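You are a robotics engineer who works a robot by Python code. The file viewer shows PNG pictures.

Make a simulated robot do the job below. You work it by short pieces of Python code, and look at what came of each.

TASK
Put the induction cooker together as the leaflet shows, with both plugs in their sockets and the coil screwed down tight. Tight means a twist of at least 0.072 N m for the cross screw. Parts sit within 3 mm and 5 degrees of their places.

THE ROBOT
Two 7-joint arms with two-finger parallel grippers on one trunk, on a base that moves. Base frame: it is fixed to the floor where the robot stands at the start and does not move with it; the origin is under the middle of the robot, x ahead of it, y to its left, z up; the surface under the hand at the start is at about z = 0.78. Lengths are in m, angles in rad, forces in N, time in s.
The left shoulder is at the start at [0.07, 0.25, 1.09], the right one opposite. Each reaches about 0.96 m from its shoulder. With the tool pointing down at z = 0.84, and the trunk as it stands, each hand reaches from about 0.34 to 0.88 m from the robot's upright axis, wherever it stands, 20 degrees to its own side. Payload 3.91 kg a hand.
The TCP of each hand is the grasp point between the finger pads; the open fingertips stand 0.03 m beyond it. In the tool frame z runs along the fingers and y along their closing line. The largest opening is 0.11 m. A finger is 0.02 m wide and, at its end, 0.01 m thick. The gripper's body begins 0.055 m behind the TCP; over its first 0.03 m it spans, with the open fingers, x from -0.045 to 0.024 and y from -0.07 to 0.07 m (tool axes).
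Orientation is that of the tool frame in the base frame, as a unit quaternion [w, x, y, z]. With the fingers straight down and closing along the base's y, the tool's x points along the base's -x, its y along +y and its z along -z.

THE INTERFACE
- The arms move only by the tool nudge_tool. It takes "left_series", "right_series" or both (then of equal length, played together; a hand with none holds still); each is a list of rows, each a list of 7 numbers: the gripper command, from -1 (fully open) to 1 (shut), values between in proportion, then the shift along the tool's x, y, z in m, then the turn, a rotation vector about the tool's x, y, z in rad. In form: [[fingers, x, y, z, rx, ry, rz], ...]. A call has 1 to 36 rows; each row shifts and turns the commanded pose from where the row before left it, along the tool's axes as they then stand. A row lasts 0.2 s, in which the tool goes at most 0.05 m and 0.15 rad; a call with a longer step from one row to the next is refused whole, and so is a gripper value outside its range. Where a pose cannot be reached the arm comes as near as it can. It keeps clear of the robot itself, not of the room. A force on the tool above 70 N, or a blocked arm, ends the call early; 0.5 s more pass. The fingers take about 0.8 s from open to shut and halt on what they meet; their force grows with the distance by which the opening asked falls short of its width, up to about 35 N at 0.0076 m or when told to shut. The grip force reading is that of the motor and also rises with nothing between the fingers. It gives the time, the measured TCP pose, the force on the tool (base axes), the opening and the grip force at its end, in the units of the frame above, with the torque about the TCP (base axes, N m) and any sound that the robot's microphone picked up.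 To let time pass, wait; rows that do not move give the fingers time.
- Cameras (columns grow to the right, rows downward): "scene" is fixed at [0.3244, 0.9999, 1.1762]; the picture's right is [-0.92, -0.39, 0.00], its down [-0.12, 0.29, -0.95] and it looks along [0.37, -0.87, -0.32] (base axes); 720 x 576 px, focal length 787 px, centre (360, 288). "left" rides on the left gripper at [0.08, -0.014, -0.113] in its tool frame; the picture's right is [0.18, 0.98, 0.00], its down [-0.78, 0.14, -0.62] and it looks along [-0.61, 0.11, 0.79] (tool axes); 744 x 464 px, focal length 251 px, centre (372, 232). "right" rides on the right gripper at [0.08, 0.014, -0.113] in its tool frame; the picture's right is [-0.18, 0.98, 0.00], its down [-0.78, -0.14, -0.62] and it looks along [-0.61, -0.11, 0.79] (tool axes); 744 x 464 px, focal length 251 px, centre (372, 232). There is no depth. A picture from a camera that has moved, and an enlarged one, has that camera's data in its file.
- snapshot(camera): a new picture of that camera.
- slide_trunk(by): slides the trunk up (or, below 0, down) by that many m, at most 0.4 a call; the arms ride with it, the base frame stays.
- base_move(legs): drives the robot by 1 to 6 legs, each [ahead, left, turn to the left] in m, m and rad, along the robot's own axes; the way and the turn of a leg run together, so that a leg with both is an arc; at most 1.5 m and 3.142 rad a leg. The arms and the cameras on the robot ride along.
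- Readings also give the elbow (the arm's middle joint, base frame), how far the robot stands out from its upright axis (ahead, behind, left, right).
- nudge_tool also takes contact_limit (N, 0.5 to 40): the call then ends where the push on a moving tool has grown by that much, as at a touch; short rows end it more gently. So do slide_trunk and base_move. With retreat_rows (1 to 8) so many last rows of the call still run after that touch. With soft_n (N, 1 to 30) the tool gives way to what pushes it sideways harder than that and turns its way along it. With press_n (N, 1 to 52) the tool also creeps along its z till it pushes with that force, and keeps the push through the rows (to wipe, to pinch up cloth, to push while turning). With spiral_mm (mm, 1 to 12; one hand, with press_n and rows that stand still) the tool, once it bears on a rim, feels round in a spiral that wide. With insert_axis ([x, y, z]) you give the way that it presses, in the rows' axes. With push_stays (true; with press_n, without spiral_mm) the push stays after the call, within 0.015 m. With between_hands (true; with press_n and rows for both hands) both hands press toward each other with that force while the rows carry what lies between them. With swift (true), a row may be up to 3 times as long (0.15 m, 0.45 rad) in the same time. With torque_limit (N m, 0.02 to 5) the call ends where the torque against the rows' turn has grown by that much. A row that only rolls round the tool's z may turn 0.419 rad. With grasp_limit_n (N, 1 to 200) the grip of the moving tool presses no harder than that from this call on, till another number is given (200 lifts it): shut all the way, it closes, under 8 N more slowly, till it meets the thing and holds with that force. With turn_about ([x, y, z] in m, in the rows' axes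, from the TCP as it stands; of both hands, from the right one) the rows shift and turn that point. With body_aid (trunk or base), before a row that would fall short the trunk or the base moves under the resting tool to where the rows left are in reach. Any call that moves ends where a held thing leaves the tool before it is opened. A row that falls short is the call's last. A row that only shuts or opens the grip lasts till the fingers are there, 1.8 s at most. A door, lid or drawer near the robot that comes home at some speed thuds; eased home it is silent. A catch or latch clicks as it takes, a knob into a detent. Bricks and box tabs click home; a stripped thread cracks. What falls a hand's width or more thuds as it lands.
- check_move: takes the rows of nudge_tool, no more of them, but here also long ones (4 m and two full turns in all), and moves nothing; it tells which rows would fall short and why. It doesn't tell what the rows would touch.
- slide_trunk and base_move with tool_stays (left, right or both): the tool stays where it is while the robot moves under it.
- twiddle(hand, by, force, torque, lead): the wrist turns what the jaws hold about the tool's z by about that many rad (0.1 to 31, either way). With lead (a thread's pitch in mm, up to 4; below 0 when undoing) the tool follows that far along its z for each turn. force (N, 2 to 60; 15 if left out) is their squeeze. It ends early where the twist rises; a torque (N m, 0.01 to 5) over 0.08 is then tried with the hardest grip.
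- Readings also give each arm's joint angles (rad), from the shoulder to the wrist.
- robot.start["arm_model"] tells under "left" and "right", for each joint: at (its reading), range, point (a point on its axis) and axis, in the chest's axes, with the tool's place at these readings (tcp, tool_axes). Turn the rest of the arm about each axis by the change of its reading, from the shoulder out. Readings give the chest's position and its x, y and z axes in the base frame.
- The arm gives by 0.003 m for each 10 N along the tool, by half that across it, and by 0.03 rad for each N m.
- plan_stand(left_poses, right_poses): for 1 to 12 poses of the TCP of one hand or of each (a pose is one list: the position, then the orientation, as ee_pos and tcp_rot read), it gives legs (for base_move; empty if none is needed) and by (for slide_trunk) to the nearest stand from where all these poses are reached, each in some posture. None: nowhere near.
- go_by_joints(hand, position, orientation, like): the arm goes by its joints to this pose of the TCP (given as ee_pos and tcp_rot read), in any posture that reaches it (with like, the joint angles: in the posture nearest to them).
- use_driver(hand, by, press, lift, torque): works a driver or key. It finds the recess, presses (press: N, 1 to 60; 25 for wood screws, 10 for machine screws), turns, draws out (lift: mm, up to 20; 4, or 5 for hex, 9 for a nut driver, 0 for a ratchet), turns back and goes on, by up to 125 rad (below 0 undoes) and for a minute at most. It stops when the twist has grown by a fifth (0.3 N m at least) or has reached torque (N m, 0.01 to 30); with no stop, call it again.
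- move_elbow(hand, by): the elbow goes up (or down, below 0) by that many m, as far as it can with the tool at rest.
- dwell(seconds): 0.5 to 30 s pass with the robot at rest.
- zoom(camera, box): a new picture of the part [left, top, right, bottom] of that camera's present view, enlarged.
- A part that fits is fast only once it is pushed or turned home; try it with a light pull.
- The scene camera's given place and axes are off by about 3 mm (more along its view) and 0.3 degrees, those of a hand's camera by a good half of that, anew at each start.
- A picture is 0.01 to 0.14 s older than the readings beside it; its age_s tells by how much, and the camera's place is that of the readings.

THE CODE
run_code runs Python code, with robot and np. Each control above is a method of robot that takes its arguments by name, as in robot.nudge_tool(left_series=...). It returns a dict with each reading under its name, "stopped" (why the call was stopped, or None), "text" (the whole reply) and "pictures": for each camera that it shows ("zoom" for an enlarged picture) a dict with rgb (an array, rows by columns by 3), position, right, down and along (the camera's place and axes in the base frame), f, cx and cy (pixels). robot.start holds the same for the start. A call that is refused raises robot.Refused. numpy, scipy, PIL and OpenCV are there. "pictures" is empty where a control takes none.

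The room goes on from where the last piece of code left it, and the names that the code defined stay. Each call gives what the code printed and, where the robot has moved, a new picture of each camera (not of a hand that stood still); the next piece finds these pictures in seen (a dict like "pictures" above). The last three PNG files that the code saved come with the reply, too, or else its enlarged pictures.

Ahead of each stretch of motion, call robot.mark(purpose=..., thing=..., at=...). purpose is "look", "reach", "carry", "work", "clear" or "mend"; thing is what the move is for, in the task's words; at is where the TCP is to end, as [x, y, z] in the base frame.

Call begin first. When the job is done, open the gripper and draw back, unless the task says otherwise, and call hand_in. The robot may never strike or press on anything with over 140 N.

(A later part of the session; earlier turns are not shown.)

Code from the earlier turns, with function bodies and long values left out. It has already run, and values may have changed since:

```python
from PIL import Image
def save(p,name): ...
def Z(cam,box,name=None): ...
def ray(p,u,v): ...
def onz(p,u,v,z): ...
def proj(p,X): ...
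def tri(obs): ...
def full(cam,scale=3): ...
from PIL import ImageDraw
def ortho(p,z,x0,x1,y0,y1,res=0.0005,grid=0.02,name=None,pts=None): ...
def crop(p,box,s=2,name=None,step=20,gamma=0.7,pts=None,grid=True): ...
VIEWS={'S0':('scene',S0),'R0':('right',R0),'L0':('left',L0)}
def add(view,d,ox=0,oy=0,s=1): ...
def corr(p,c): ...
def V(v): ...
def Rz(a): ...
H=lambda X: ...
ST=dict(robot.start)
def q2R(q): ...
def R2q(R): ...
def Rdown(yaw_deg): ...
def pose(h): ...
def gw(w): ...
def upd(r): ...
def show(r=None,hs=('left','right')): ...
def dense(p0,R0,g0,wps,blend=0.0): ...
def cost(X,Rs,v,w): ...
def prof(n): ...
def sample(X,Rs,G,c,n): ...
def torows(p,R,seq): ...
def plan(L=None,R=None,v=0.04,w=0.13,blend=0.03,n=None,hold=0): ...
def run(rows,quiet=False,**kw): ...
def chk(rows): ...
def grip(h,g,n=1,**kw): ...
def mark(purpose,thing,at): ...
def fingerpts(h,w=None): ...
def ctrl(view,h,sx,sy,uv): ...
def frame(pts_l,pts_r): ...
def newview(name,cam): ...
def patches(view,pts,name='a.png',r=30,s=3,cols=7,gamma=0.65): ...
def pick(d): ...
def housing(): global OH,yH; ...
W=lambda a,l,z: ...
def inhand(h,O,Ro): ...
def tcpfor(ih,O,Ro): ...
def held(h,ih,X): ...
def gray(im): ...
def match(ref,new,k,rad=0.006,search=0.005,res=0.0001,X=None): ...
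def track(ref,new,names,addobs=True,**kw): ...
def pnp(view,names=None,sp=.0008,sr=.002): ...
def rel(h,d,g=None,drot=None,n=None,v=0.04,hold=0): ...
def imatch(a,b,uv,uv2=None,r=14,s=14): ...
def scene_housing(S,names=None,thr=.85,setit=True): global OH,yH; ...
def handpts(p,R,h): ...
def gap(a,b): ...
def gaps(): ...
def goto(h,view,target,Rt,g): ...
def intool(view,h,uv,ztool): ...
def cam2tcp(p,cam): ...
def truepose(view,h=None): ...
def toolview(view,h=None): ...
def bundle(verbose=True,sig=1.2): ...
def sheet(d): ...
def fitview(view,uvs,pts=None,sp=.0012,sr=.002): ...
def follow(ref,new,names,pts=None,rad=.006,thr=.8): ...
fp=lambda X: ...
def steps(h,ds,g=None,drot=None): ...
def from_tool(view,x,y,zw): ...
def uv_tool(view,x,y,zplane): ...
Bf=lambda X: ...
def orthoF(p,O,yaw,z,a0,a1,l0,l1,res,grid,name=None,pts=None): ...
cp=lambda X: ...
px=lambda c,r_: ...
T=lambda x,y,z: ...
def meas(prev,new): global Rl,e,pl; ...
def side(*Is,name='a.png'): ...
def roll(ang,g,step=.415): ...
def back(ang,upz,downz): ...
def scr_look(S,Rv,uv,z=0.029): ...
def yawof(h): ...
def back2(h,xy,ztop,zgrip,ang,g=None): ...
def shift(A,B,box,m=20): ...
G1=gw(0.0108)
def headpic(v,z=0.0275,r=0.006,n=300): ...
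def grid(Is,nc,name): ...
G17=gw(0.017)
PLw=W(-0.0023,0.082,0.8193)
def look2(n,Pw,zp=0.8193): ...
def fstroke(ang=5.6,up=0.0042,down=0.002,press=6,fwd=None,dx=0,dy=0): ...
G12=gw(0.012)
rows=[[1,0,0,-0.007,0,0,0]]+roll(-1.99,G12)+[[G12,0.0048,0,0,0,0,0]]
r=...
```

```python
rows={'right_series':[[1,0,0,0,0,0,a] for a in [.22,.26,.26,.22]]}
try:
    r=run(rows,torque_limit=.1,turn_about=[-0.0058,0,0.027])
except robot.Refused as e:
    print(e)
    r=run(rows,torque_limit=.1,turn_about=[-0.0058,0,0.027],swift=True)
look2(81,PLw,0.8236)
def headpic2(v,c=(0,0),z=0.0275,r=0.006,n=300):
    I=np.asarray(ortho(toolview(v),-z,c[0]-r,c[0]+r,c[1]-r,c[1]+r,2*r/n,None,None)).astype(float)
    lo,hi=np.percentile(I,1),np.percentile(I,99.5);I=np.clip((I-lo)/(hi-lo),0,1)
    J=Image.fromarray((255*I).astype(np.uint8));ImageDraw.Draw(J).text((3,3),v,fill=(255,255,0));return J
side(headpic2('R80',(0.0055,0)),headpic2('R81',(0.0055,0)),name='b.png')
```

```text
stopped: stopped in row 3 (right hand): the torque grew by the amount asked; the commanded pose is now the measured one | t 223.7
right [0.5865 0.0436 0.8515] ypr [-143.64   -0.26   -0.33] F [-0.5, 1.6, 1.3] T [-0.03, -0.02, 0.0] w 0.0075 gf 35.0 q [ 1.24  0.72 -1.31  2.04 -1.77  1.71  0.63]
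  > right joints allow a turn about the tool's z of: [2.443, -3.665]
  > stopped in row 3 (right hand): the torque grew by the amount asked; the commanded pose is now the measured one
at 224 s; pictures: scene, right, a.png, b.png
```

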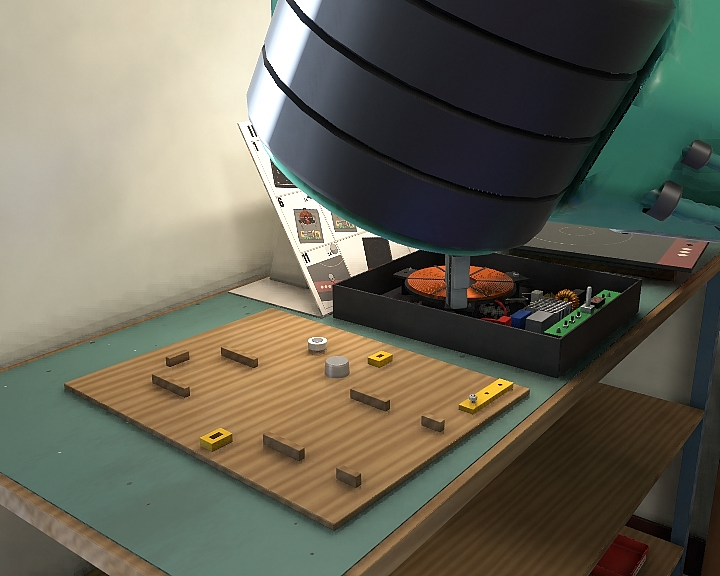

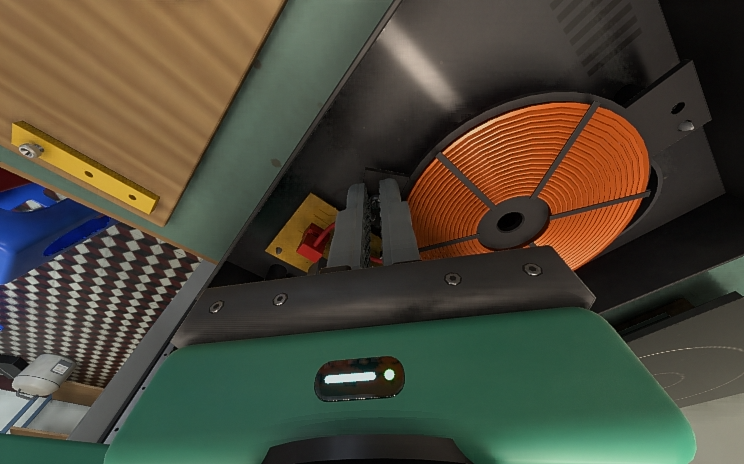

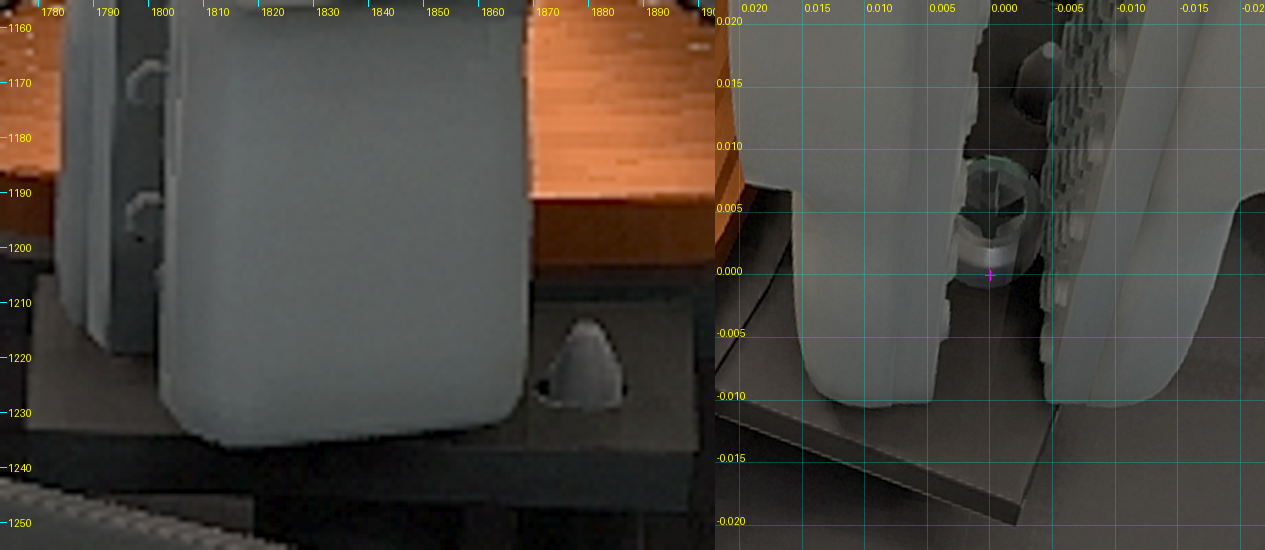

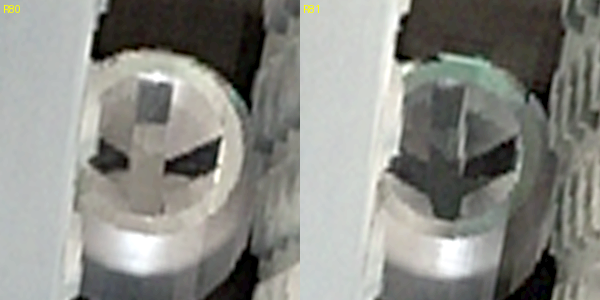

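```python
rows={'right_series':[[1,0,0,0,0,0,a] for a in [.15,.17,.17,.03,0,0,0]]}
r=run(rows,torque_limit=.16,turn_about=[-0.0058,0,0.027])
print(r['text'])
look2(82,PLw,0.8236)
side(headpic2('R80',(0.0055,0),n=400),headpic2('R81',(0.0055,0),n=400),headpic2('R82',(0.0055,0),n=400),name='b.png')
```

```text
stopped: None | t 225.6
right [0.5875 0.0397 0.8515] ypr [-173.57   -0.88   -0.62] F [-2.9, 1.6, 0.6] T [0.03, 0.11, 0.03] w 0.0074 gf 34.4 q [ 1.21  0.72 -1.27  2.03 -1.78  1.73  1.14]
  > right joints allow a turn about the tool's z of: [1.92, -4.014]
t: 225.6
left_ee_pos: [0.5586, 0.4595, 1.1]
left_tcp_rot: [0.003, 0.152, 0.988, 0.0]
left_force: [0.4, -0.7, -0.2]
left_mean force: [-0.17, 0.01, 0.32]
left_torque: [0.02, 0.0, -0.01]
left_width: 0.0299
left_gripper_force: 0.0
left_joint angles: [1.904, 0.97, -1.401, 2.025, 1.941, -1.871, 0.824]
left_elbow: [0.384, 0.7691, 1.1721]
right_ee_pos: [0.5875, 0.0397, 0.8515]
right_tcp_rot: [-0.005, 0.998, 0.056, -0.008]
right_force: [-2.9, 1.6, 0.6]
right_mean force: [-3.16, 1.44, -0.2]
right_torque: [0.03, 0.11, 0.03]
right_width: 0.0074
right_gripper_force: 34.4
right_joint angles: [1.21, 0.723, -1.269, 2.03, -1.775, 1.733, 1.136]
right_elbow: [0.4517, -0.3013, 0.9837]
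right joints allow a turn about the tool's z of: [1.92, -4.014]
trunk travel left (down, up): [-0.526, 0.414]
robot x, y, heading: [0.0883, 0.197, -0.003]
stands out: [0.609, 0.29, 0.645, 0.577]
chest position: [0.0907, 0.1991, 1.0905]
chest axes: [[1.0, -0.0005, -0.0033], [0.0005, 1.0, -0.0005], [0.0033, 0.0005, 1.0]]
at 226 s; pictures: scene, right, a.png, b.png
```

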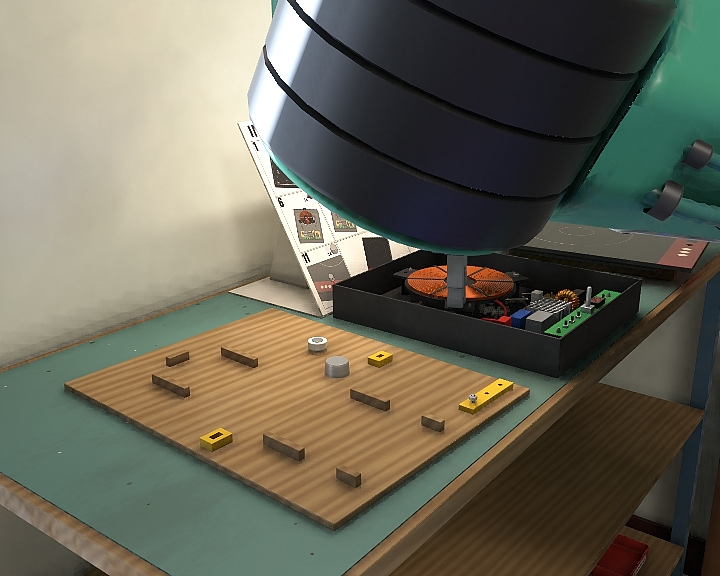

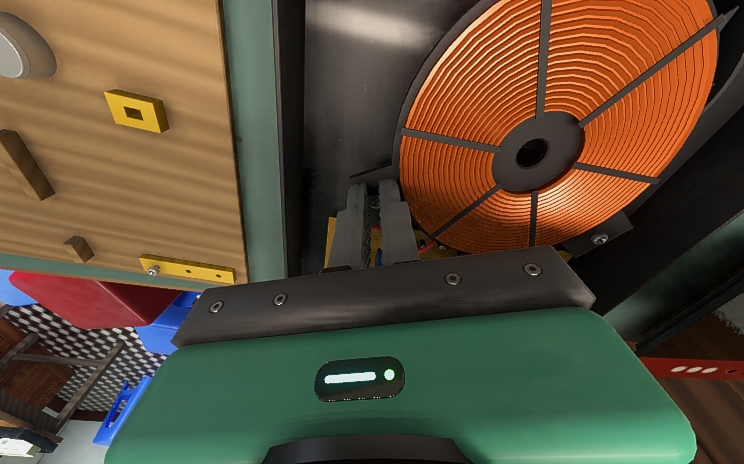

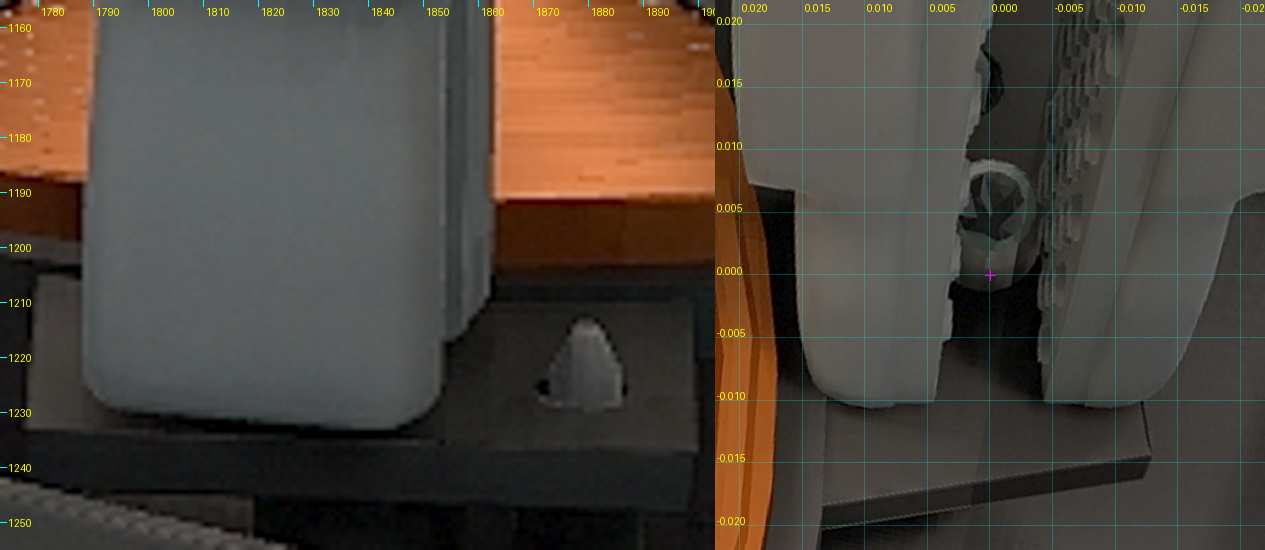

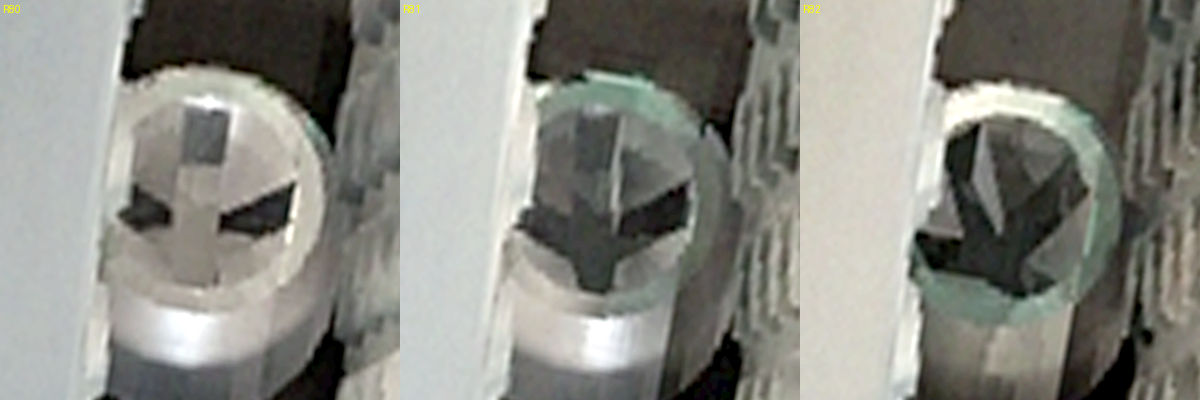

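```python
for i in range(3):
    r=upd(robot.dwell(seconds=0.5));print(r['t'],r['right_mean force'],r['right_torque'])
```

```text
226.1 [-3.42, 1.79, 0.02] [0.11, 0.07, -0.03]
226.6 [-3.21, 2.0, 0.42] [0.06, 0.09, 0.02]
227.1 [-3.62, 1.91, -0.1] [0.05, 0.05, -0.01]
at 227 s; pictures: scene
```

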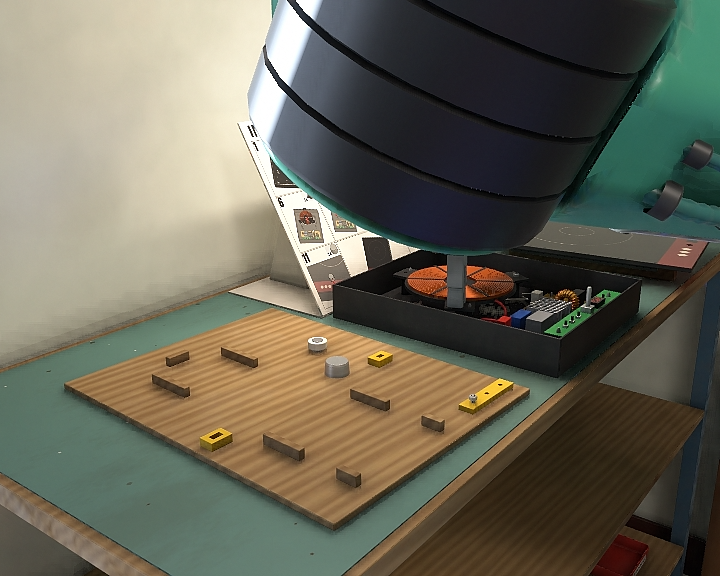

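```python
def twist(n=6,off=0.0058):
    out=[]
    for i in range(n):
        r=upd(robot.dwell(seconds=0.5));p,R=pose('right');rr=R@np.array([-off,0,0]);F=np.array(r['right_mean force'])
        out.append(r['right_torque'][2]-np.cross(rr,F)[2])
    print('twist about the screw',np.round(out,3),'mean %.3f'%np.mean(out),'F',F)
r=run({'right_series':[[1,0,0,0,0,0,a] for a in [.012,.01,.008,.005]]},turn_about=[-0.0058,0,0.027])
twist(4)
```

```text
stopped: None | t 228.0
right [0.5875 0.0394 0.8514] ypr [-175.41   -0.56   -0.37] F [-2.2, 2.5, -1.8] T [0.04, 0.03, 0.01] w 0.0074 gf 35.3 q [ 1.21  0.72 -1.27  2.03 -1.78  1.74  1.17]
  > right joints allow a turn about the tool's z of: [1.92, -4.189]
twist about the screw [-0.004  0.028 -0.011 -0.016] mean -0.001 F [-0.97  2.26 -0.77]
at 230 s; pictures: scene
```

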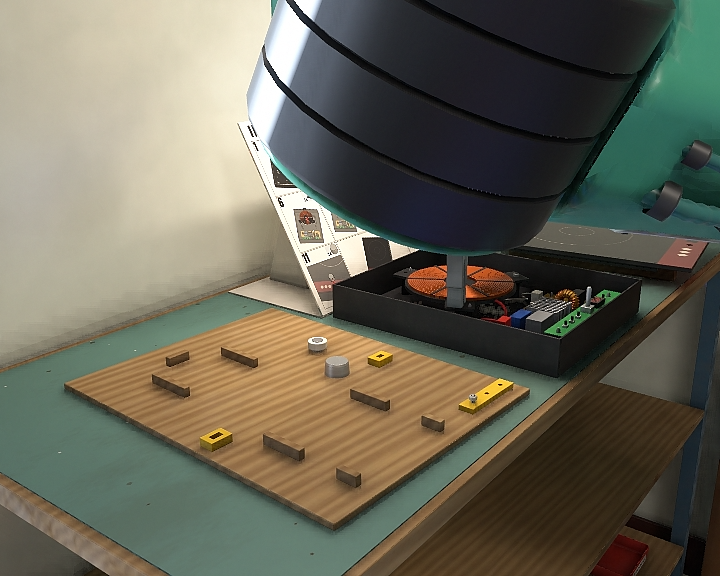

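```python
mark('clear','screw (left ear of the coil)',[0.5875,0.04,0.87])
r=run({'right_series':[[G1,0,-0.0007,0,0,0,0]]},quiet=True)
p,R=pose('right')
sc3=np.array([0.5055,0.2595])
mark('reach','third screw',[sc3[0],sc3[1],0.8272])
rows=plan(R=[(p+[0,0,0.016],R,G1),(np.array([p[0]-0.006,p[1]+0.02,0.893]),Rdown(-170),G17),(np.array([sc3[0]+0.004,sc3[1]-0.012,0.89]),Rdown(-134),G17),(np.array([sc3[0],sc3[1]-0.002,0.846]),Rdown(-130),G17)],w=0.14,v=0.038,blend=0.02)
print(np.round([s[0] for s in plan.seqs['right']],4));chk(rows);g=gaps();print(g)
assert g.min()>0.03
r=run(rows)
pS=newview('S83','scene');pR=newview('R83','right')
p,R=pose('right');tv=toolview('R83')
A=ortho(tv,-(p[2]-0.801),-0.025,0.025,-0.025,0.025,0.05/500,0.005,None,pts=[(0,0)])
B=crop(pS,[1820,1480,1980,1630],3.4,None,step=10)
side(A,B)
```

```text
[[0.5867 0.0454 0.8699]
 [0.5778 0.0718 0.892 ]
 [0.5643 0.1065 0.8923]
 [0.5509 0.1411 0.8917]
 [0.5374 0.1758 0.8912]
 [0.5239 0.2105 0.8906]
 [0.511  0.2437 0.8853]
 [0.5068 0.2542 0.8605]
 [0.5055 0.2575 0.846 ]]
check: 9 rows; every row is in reach
[0.293 0.26  0.227 0.194 0.162 0.131 0.105 0.111 0.118]
stopped: None | t 233.1
right [0.5058 0.2581 0.8429] ypr [-129.84   -0.05    0.1 ] F [0.3, 1.2, 0.4] T [-0.01, -0.04, -0.01] w 0.0174 gf 0.1 q [ 1.34  0.2  -1.52  1.95 -1.78  1.66  0.86]
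  > right joints allow a turn about the tool's z of: [2.269, -3.84]
at 233 s; pictures: scene, right, a.png
```

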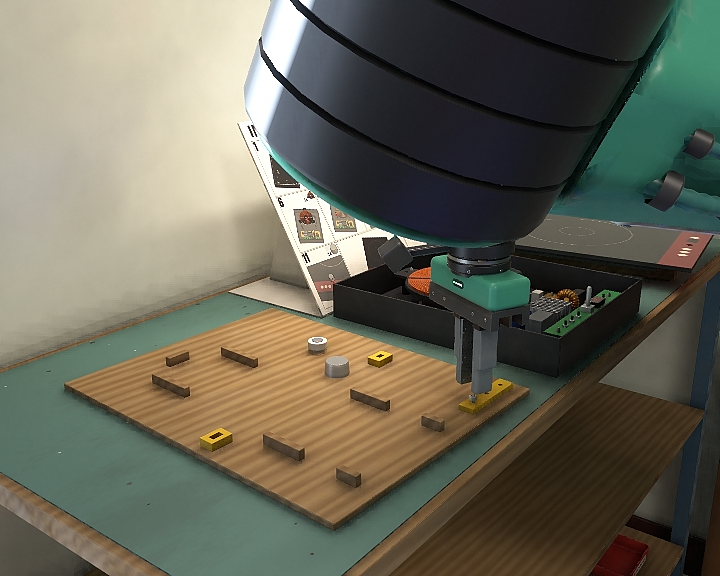

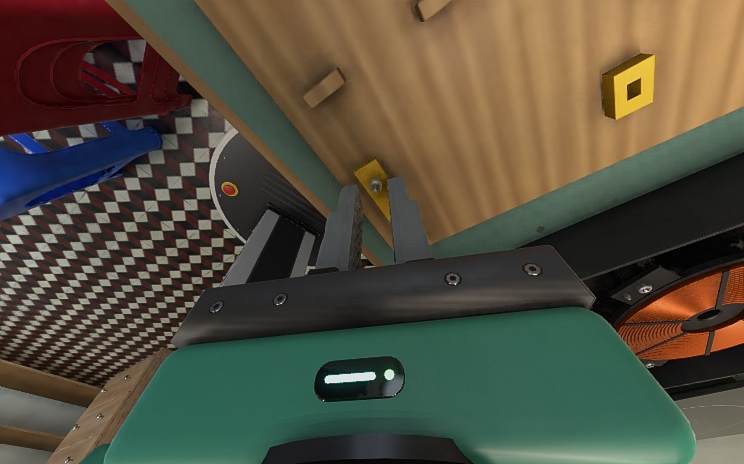

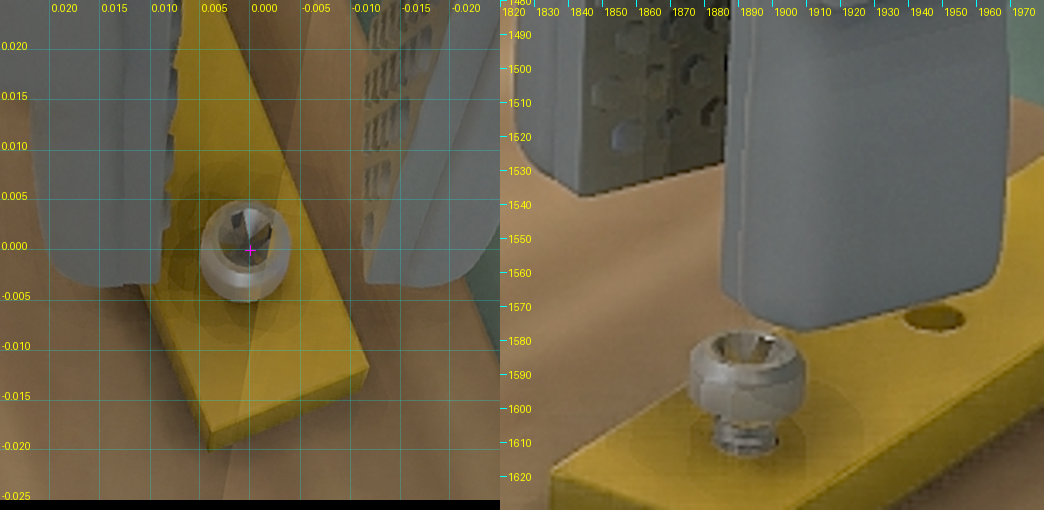

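```python
r=run({'right_series':[[G17,-0.001,0.0003,0.006,0,0,0],[G17,0,0,0.006,0,0,0],[G17,0,0,0.0035,0,0,0]]})
pS=newview('S84','scene');pR=newview('R84','right')
p,R=pose('right');tv=toolview('R84')
A=ortho(tv,-(p[2]-0.801),-0.025,0.025,-0.025,0.025,0.05/500,0.005,None,pts=[(0,0)])
B=crop(pS,[1820,1500,1980,1650],3.4,None,step=10)
side(A,B)
```

```text
stopped: None | t 234.0
right [0.5026 0.2566 0.8276] ypr [-129.79    0.11    0.3 ] F [-0.1, -0.3, -0.2] T [0.0, 0.0, 0.01] w 0.0174 gf 0.1 q [ 1.32  0.2  -1.54  1.96 -1.81  1.64  0.87]
  > right joints allow a turn about the tool's z of: [2.269, -3.84]
at 234 s; pictures: scene, right, a.png
```

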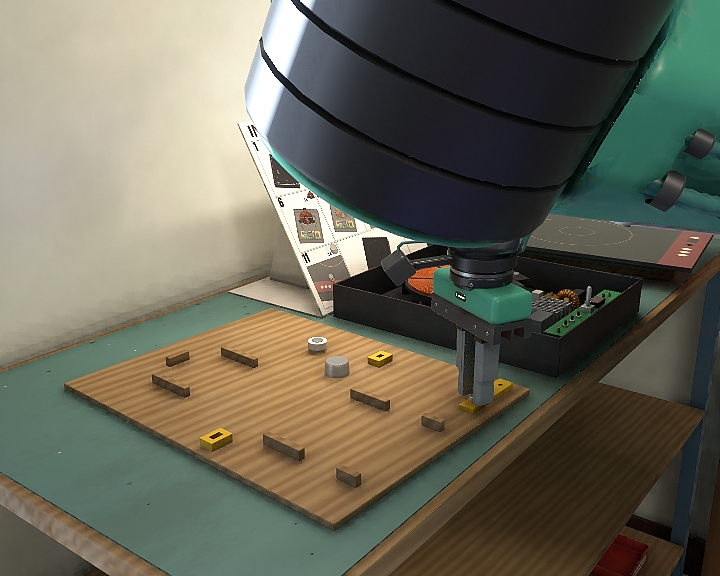

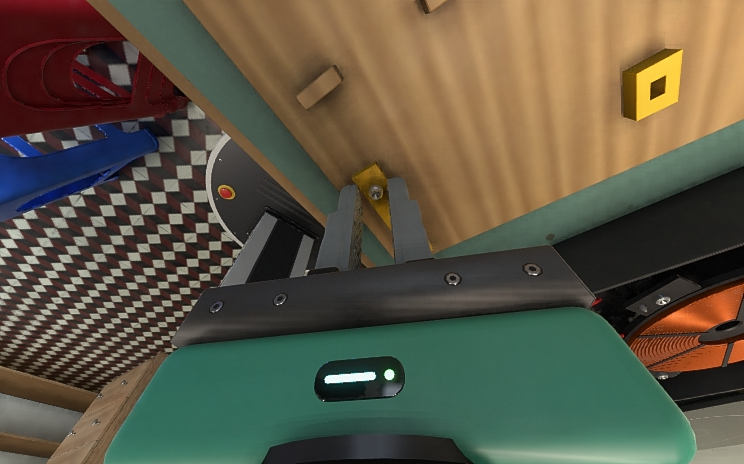

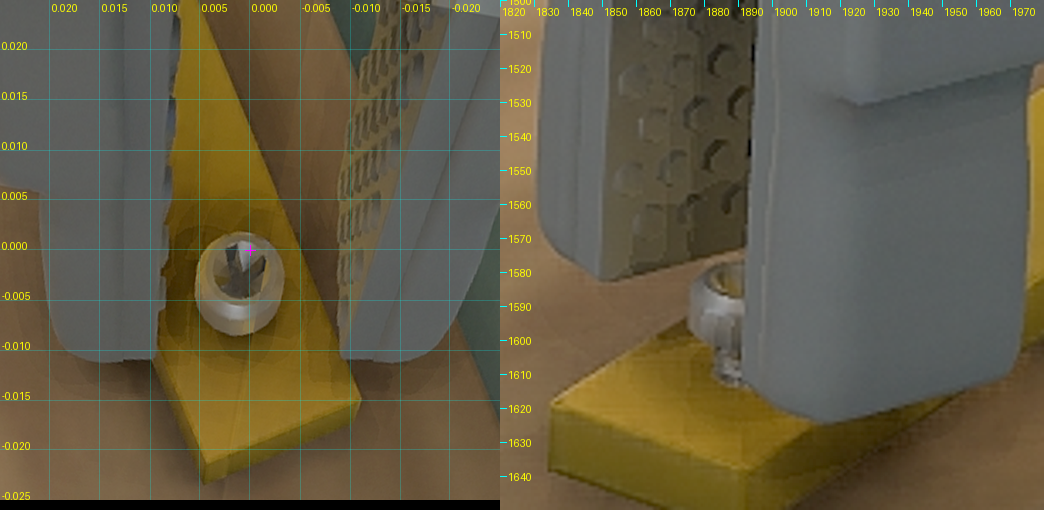

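```python
r=run({'right_series':[[G17,0.0026,0.0007,0,0,0,0],[G17,0,0,0,0,0,0],[1,0,0,0,0,0,0]]})
p,R=pose('right')
PBw=W(0.140,0,0.8193);print(PBw)
mark('carry','third screw',[PBw[0],PBw[1],0.852])
rows=plan(R=[(p+[0,0,0.02],R,1),(np.array([p[0]+0.008,p[1]-0.014,0.895]),Rdown(-128),1),(np.array([PBw[0]-0.006,PBw[1]+0.010,0.898]),Rdown(-97),1),(np.array([PBw[0],PBw[1]+0.001,0.867]),Rdown(-94),1)],w=0.14,v=0.04,blend=0.02)
print(np.round([s[0] for s in plan.seqs['right']],4));chk(rows)
r=run(rows)
look2(85,PBw)
```

```text
stopped: None | t 235.1
right [0.5043 0.2587 0.8288] ypr [-129.84   -0.1     0.21] F [0.1, -0.2, -0.7] T [0.01, -0.03, 0.01] w 0.0072 gf 35.3 q [ 1.32  0.2  -1.54  1.94 -1.81  1.64  0.86]
  > right joints allow a turn about the tool's z of: [2.269, -3.84]
[ 0.7012 -0.0736  0.8193]
[[ 0.5052  0.2571  0.8498]
 [ 0.5117  0.2459  0.8857]
 [ 0.5298  0.2152  0.8953]
 [ 0.5495  0.1821  0.8956]
 [ 0.5691  0.149   0.8959]
 [ 0.5887  0.1159  0.8963]
 [ 0.6084  0.0828  0.8966]
 [ 0.628   0.0498  0.8969]
 [ 0.6476  0.0167  0.8972]
 [ 0.6673 -0.0164  0.8975]
 [ 0.6869 -0.0495  0.8977]
 [ 0.6984 -0.0683  0.8815]
 [ 0.7012 -0.0726  0.867 ]]
check: 13 rows; every row is in reach
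stopped: None | t 238.8
right [ 0.7049 -0.0712  0.8676] ypr [-93.73   0.41   0.07] F [0.6, 0.9, 0.9] T [0.03, 0.01, -0.03] w 0.0072 gf 34.6 q [ 1.38  0.83 -1.4   1.68 -1.69  1.61 -0.67]
  > right joints allow a turn about the tool's z of: [3.665, -2.269]
at 239 s; pictures: scene, right, a.png
```

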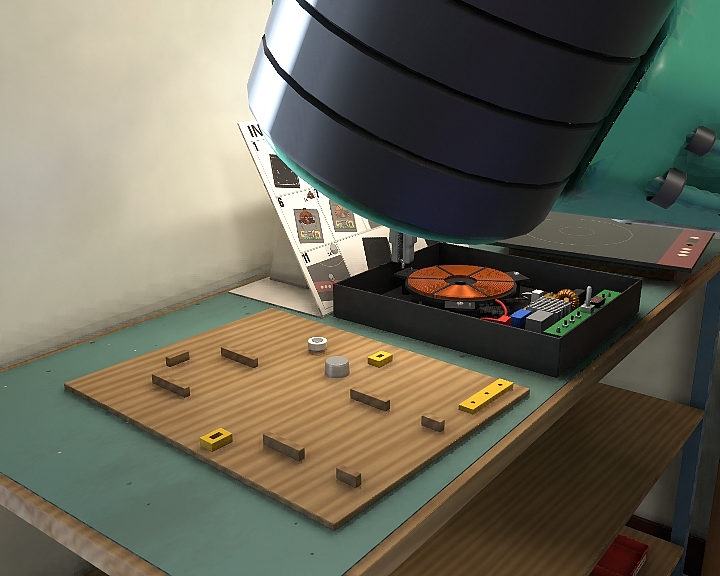

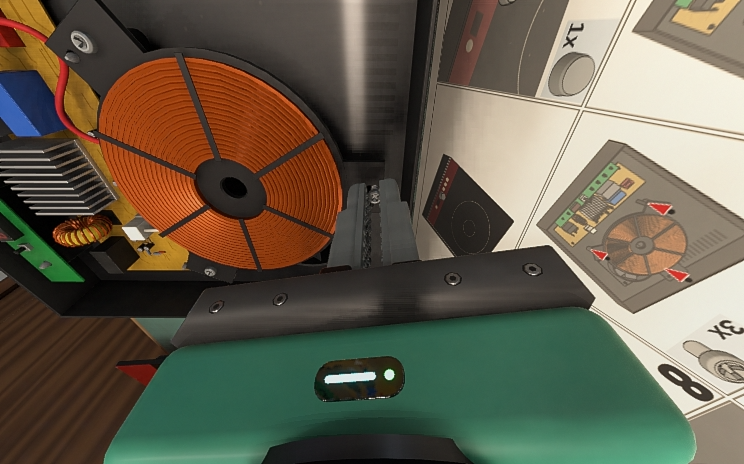

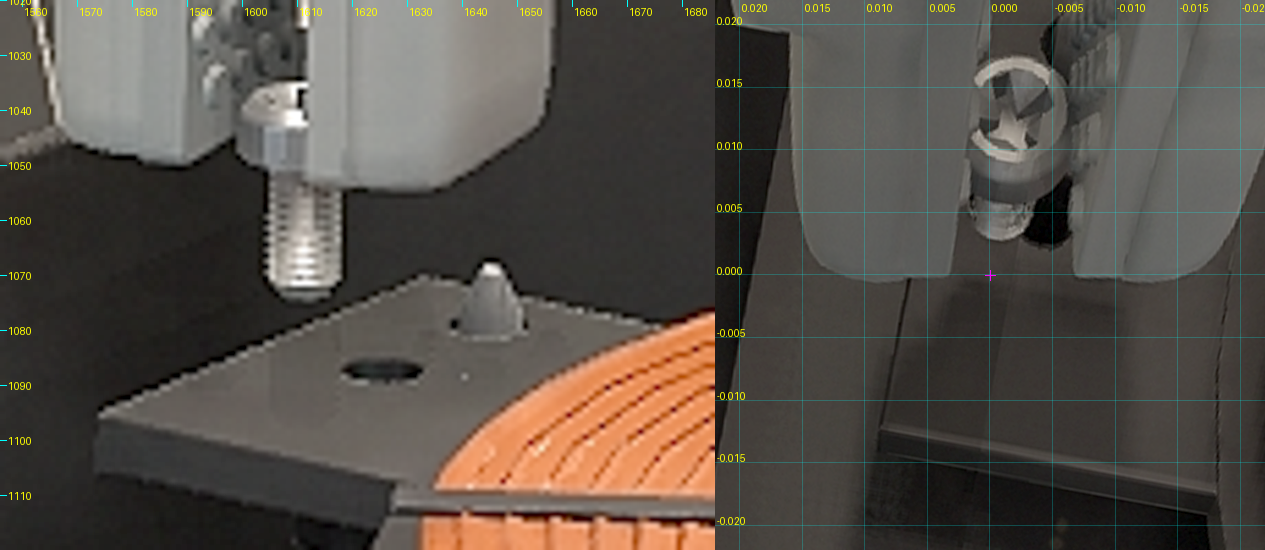

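```python
r=run({'right_series':steps('right',[[-0.0036,-0.0022,-0.001],[-0.0036,-0.0022,-0.003]])})
look2(86,PBw)
```

```text
stopped: None | t 239.5
right [ 0.7007 -0.0747  0.8629] ypr [-93.89   0.33   0.15] F [0.2, 0.3, -0.4] T [0.0, -0.03, -0.01] w 0.0072 gf 35.0 q [ 1.38  0.84 -1.4   1.7  -1.7   1.6  -0.66]
  > right joints allow a turn about the tool's z of: [3.665, -2.269]
at 240 s; pictures: scene, right, a.png
```

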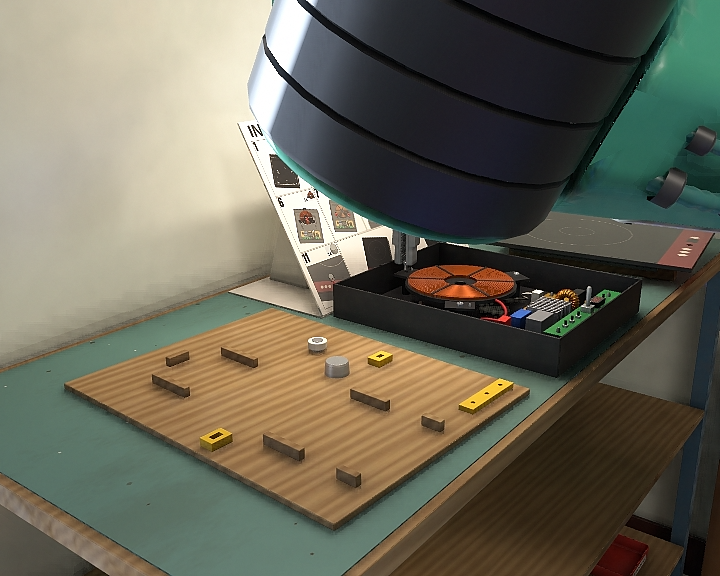

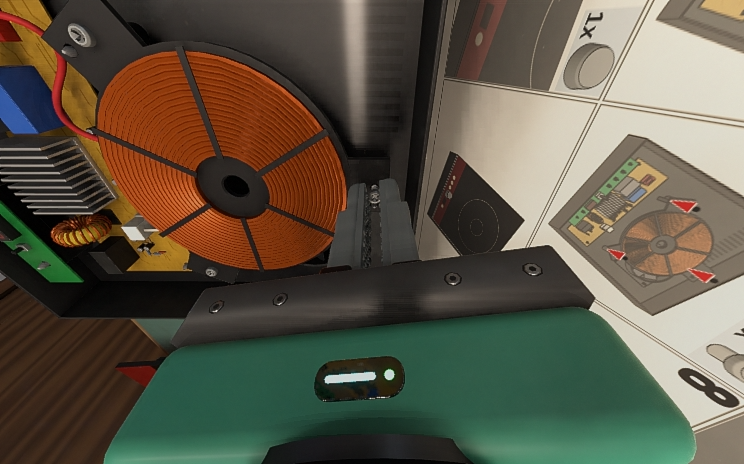

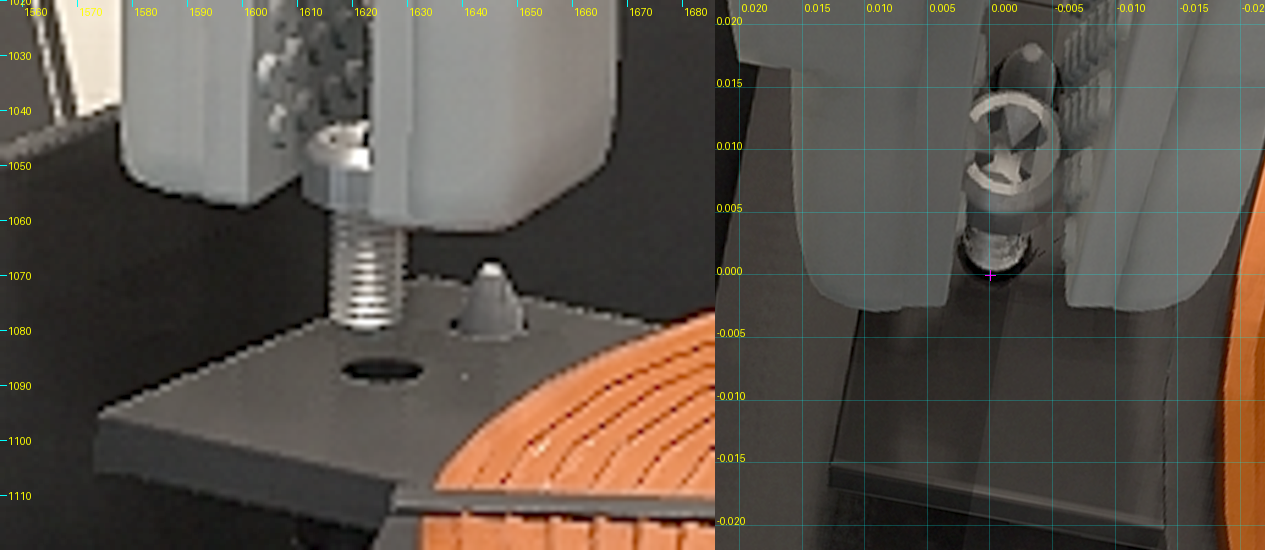

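```python
r=run({'right_series':[[1,-0.0012,-0.0003,0.0008,0,0,0],[1,0,0,0.001,0,0,0]]+[[1,0,0,0.003,0,0,0]]*3},contact_limit=3)
look2(87,PBw)
```

```text
stopped: stopped in row 5 (right hand): the force on the tool changed by as much as was asked; the commanded pose now lies on the row's line, as far along as the tool got | t 241.6
right [ 0.6992 -0.0763  0.8534] ypr [-93.97   0.4   -0.1 ] F [-1.8, -3.0, 0.5] T [-0.1, 0.1, -0.01] w 0.0072 gf 35.0 q [ 1.36  0.84 -1.41  1.69 -1.71  1.59 -0.67]
  > right joints allow a turn about the tool's z of: [3.665, -2.269]
  > stopped in row 5 (right hand): the force on the tool changed by as much as was asked; the commanded pose now lies on the row's line, as far along as the tool got
at 242 s; pictures: scene, right, a.png
```

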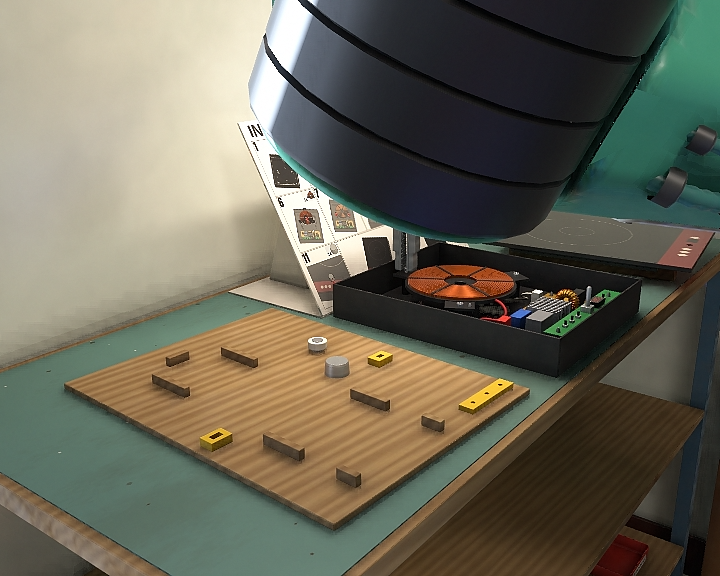

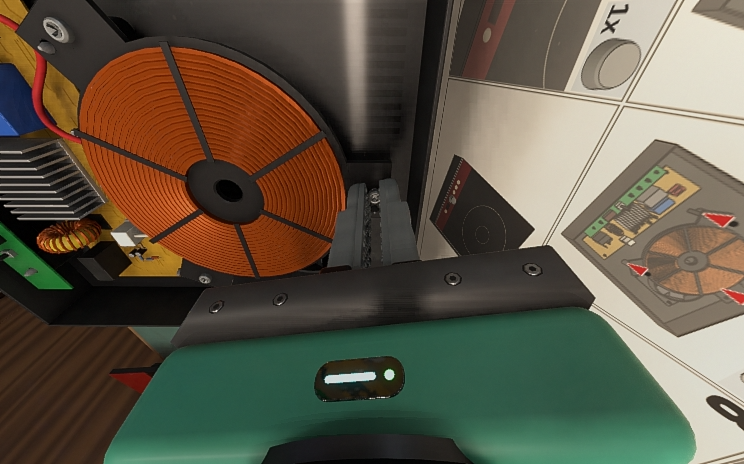

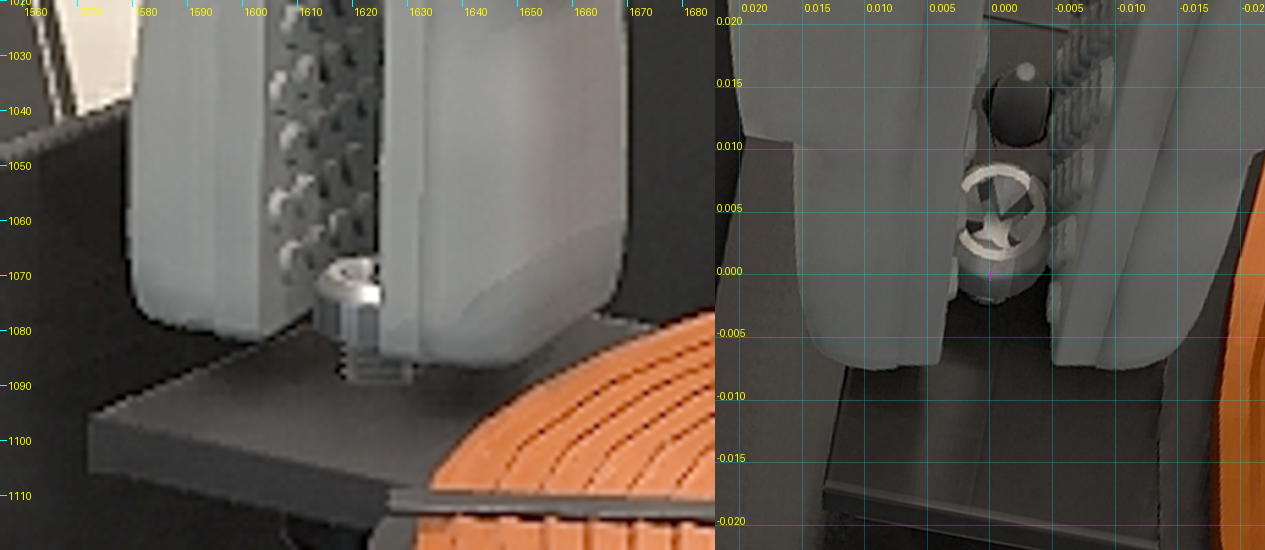

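```python
mark('work','screw (rear ear of the coil)',[0.6992,-0.0765,0.853])
r=run({'right_series':[[1,0,0,0,0,0,a] for a in [.12,.17,.12]]},press_n=2,torque_limit=.09)
r=run({'right_series':[[G1,0,0,0,0,0,0],[G1,-0.0008,0,-0.0052,0,0,0]]})
look2(88,PBw);Image.open('a.png').save('b.png')
r=run({'right_series':[[1,0,0,0,0,0,0]]},quiet=True)
r=run({'right_series':[[1,0,0,0,0,0,0]]*2+roll(3.05,1)},press_n=6,torque_limit=.09)
look2(89,PBw)
```

```text
stopped: None | t 242.6
right [ 0.6995 -0.0761  0.8533] ypr [-117.17   -0.16    0.04] F [-3.5, -3.4, 1.9] T [-0.12, 0.03, 0.02] w 0.0072 gf 35.2 q [ 1.35  0.84 -1.39  1.69 -1.72  1.6  -0.26]
  > right joints allow a turn about the tool's z of: [3.316, -2.618]
stopped: None | t 243.5
right [ 0.7012 -0.076   0.8591] ypr [-117.23   -0.26   -0.02] F [-0.4, 0.4, -0.6] T [0.02, -0.02, -0.05] w 0.0113 gf 0.0 q [ 1.35  0.84 -1.38  1.69 -1.71  1.61 -0.26]
  > right joints allow a turn about the tool's z of: [3.316, -2.618]
stopped: None | t 247.2
right [ 0.7009 -0.0759  0.8577] ypr [67.67  0.29 -0.22] F [0.1, -1.1, 3.8] T [-0.05, -0.04, -0.01] w 0.0 gf 24.9 q [ 1.22  0.81 -1.2   1.69 -1.8   1.71  2.78]
  > right joints allow a turn about the tool's z of: [0.175, -5.76]
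at 247 s; pictures: scene, right, b.png, a.png
```

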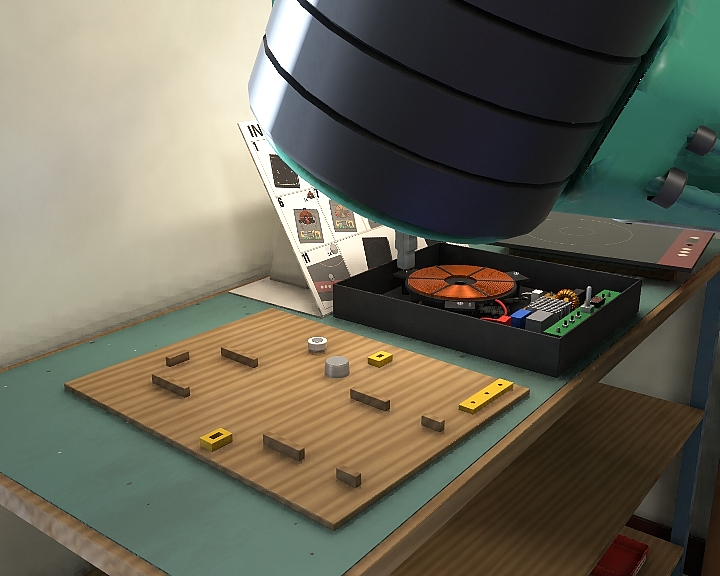

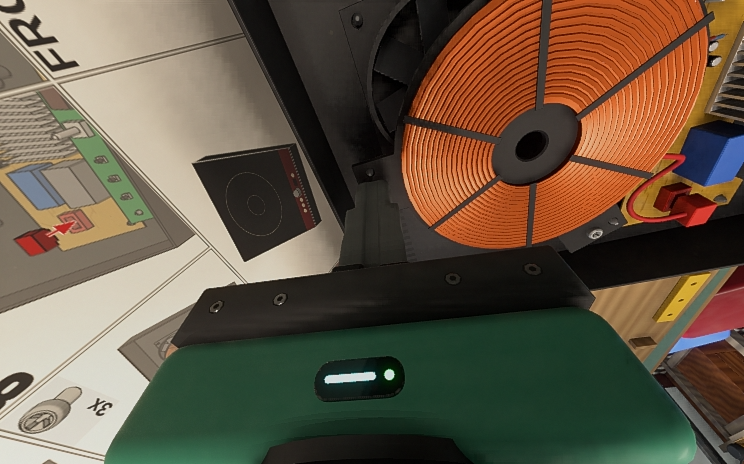

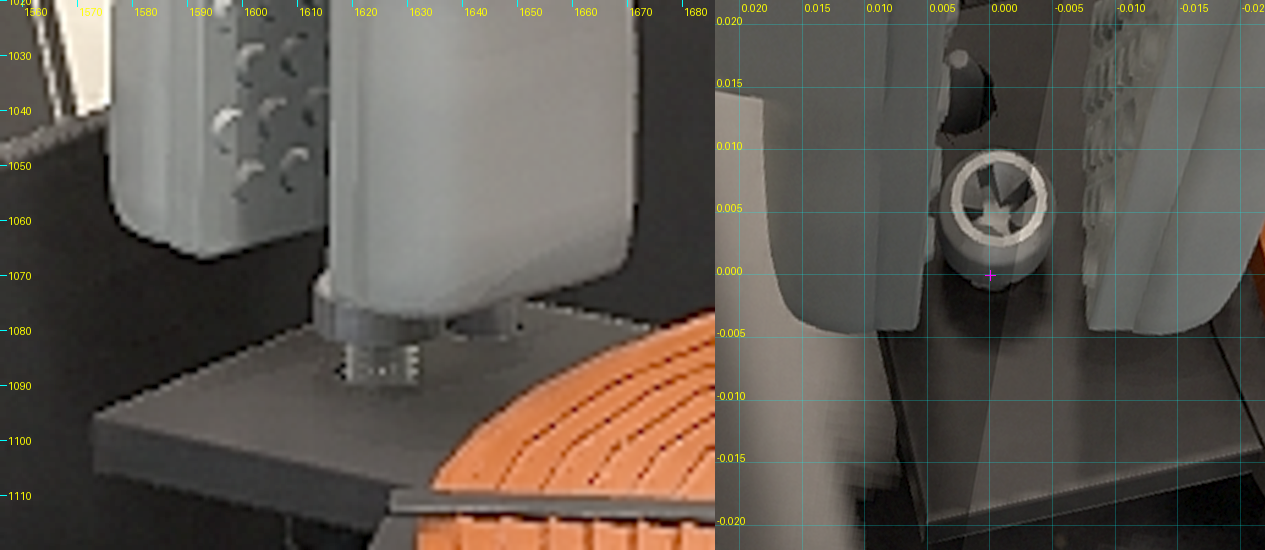

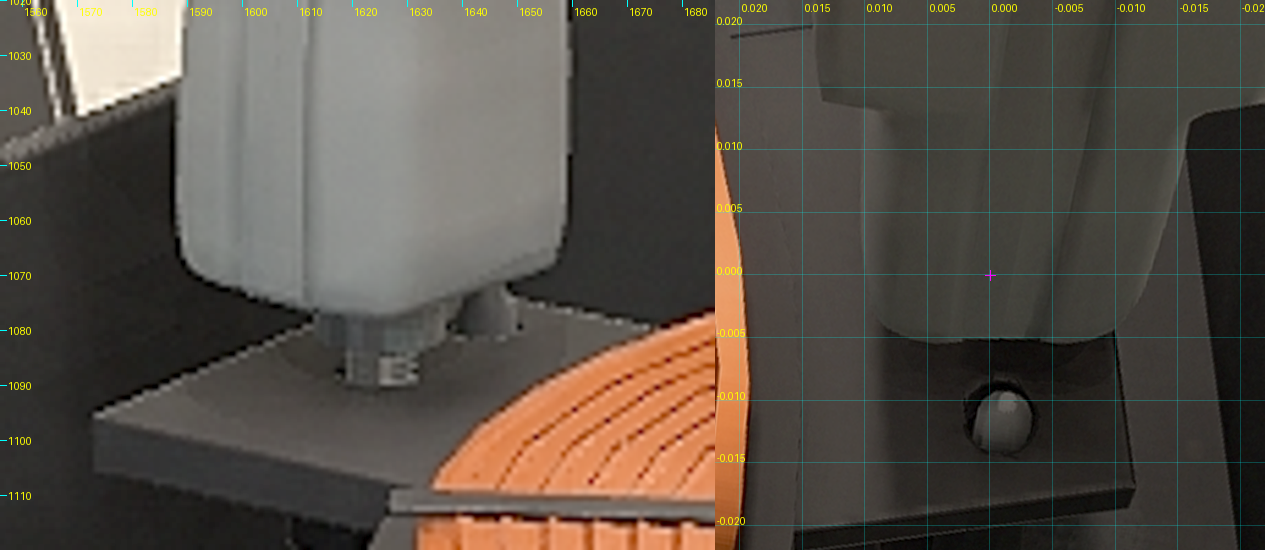

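```python
def fstroke(ang=5.6,up=0.0042,down=0.0024,press=6,fwd=None,dx=0,dy=0,tl=0.04):
    q0=ST['right_joint angles'][6]
    r=run({'right_series':[[1,dx,dy,-up,0,0,0],[1,0,0,0,0,0,0]]+roll(-ang,1)+[[1,0,0,down,0,0,0]]},torque_limit=tl)
    if r['stopped']:
        left=ang-(q0-ST['right_joint angles'][6]);print('left',left)
        run({'right_series':(roll(-left,1) if left>0.1 else [])+[[1,0,0,0.0005,0,0,0]]})
    return run({'right_series':[[1,0,0,0,0,0,0]]+roll(fwd or ang,1)},press_n=press,torque_limit=.09)
r=fstroke(dx=-0.0005,dy=-0.0005)
look2(90,PBw)
side(*[crop(VIEWS[v][1],[1600,1062,1650,1097],9,None,step=5,gamma=.5) for v in('S88','S89','S90')],name='b.png')
```

```text
stopped: None | t 251.2
right [ 0.7012 -0.0754  0.8559] ypr [28.96 -0.08 -0.14] F [-0.1, -1.2, 1.9] T [0.01, -0.02, 0.0] w 0.0 gf 25.4 q [ 1.4   0.84 -1.44  1.69 -1.69  1.59 -2.81]
  > right joints allow a turn about the tool's z of: [5.76, -0.175]
stopped: None | t 255.3
right [ 0.7016 -0.0757  0.8566] ypr [67.73 -0.22  0.13] F [0.1, -2.8, 4.0] T [-0.06, 0.01, 0.0] w 0.0 gf 25.2 q [ 1.16  0.8  -1.1   1.69 -1.84  1.76  2.76]
  > right joints allow a turn about the tool's z of: [0.175, -5.76]
at 255 s; pictures: scene, a.png, b.png
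```

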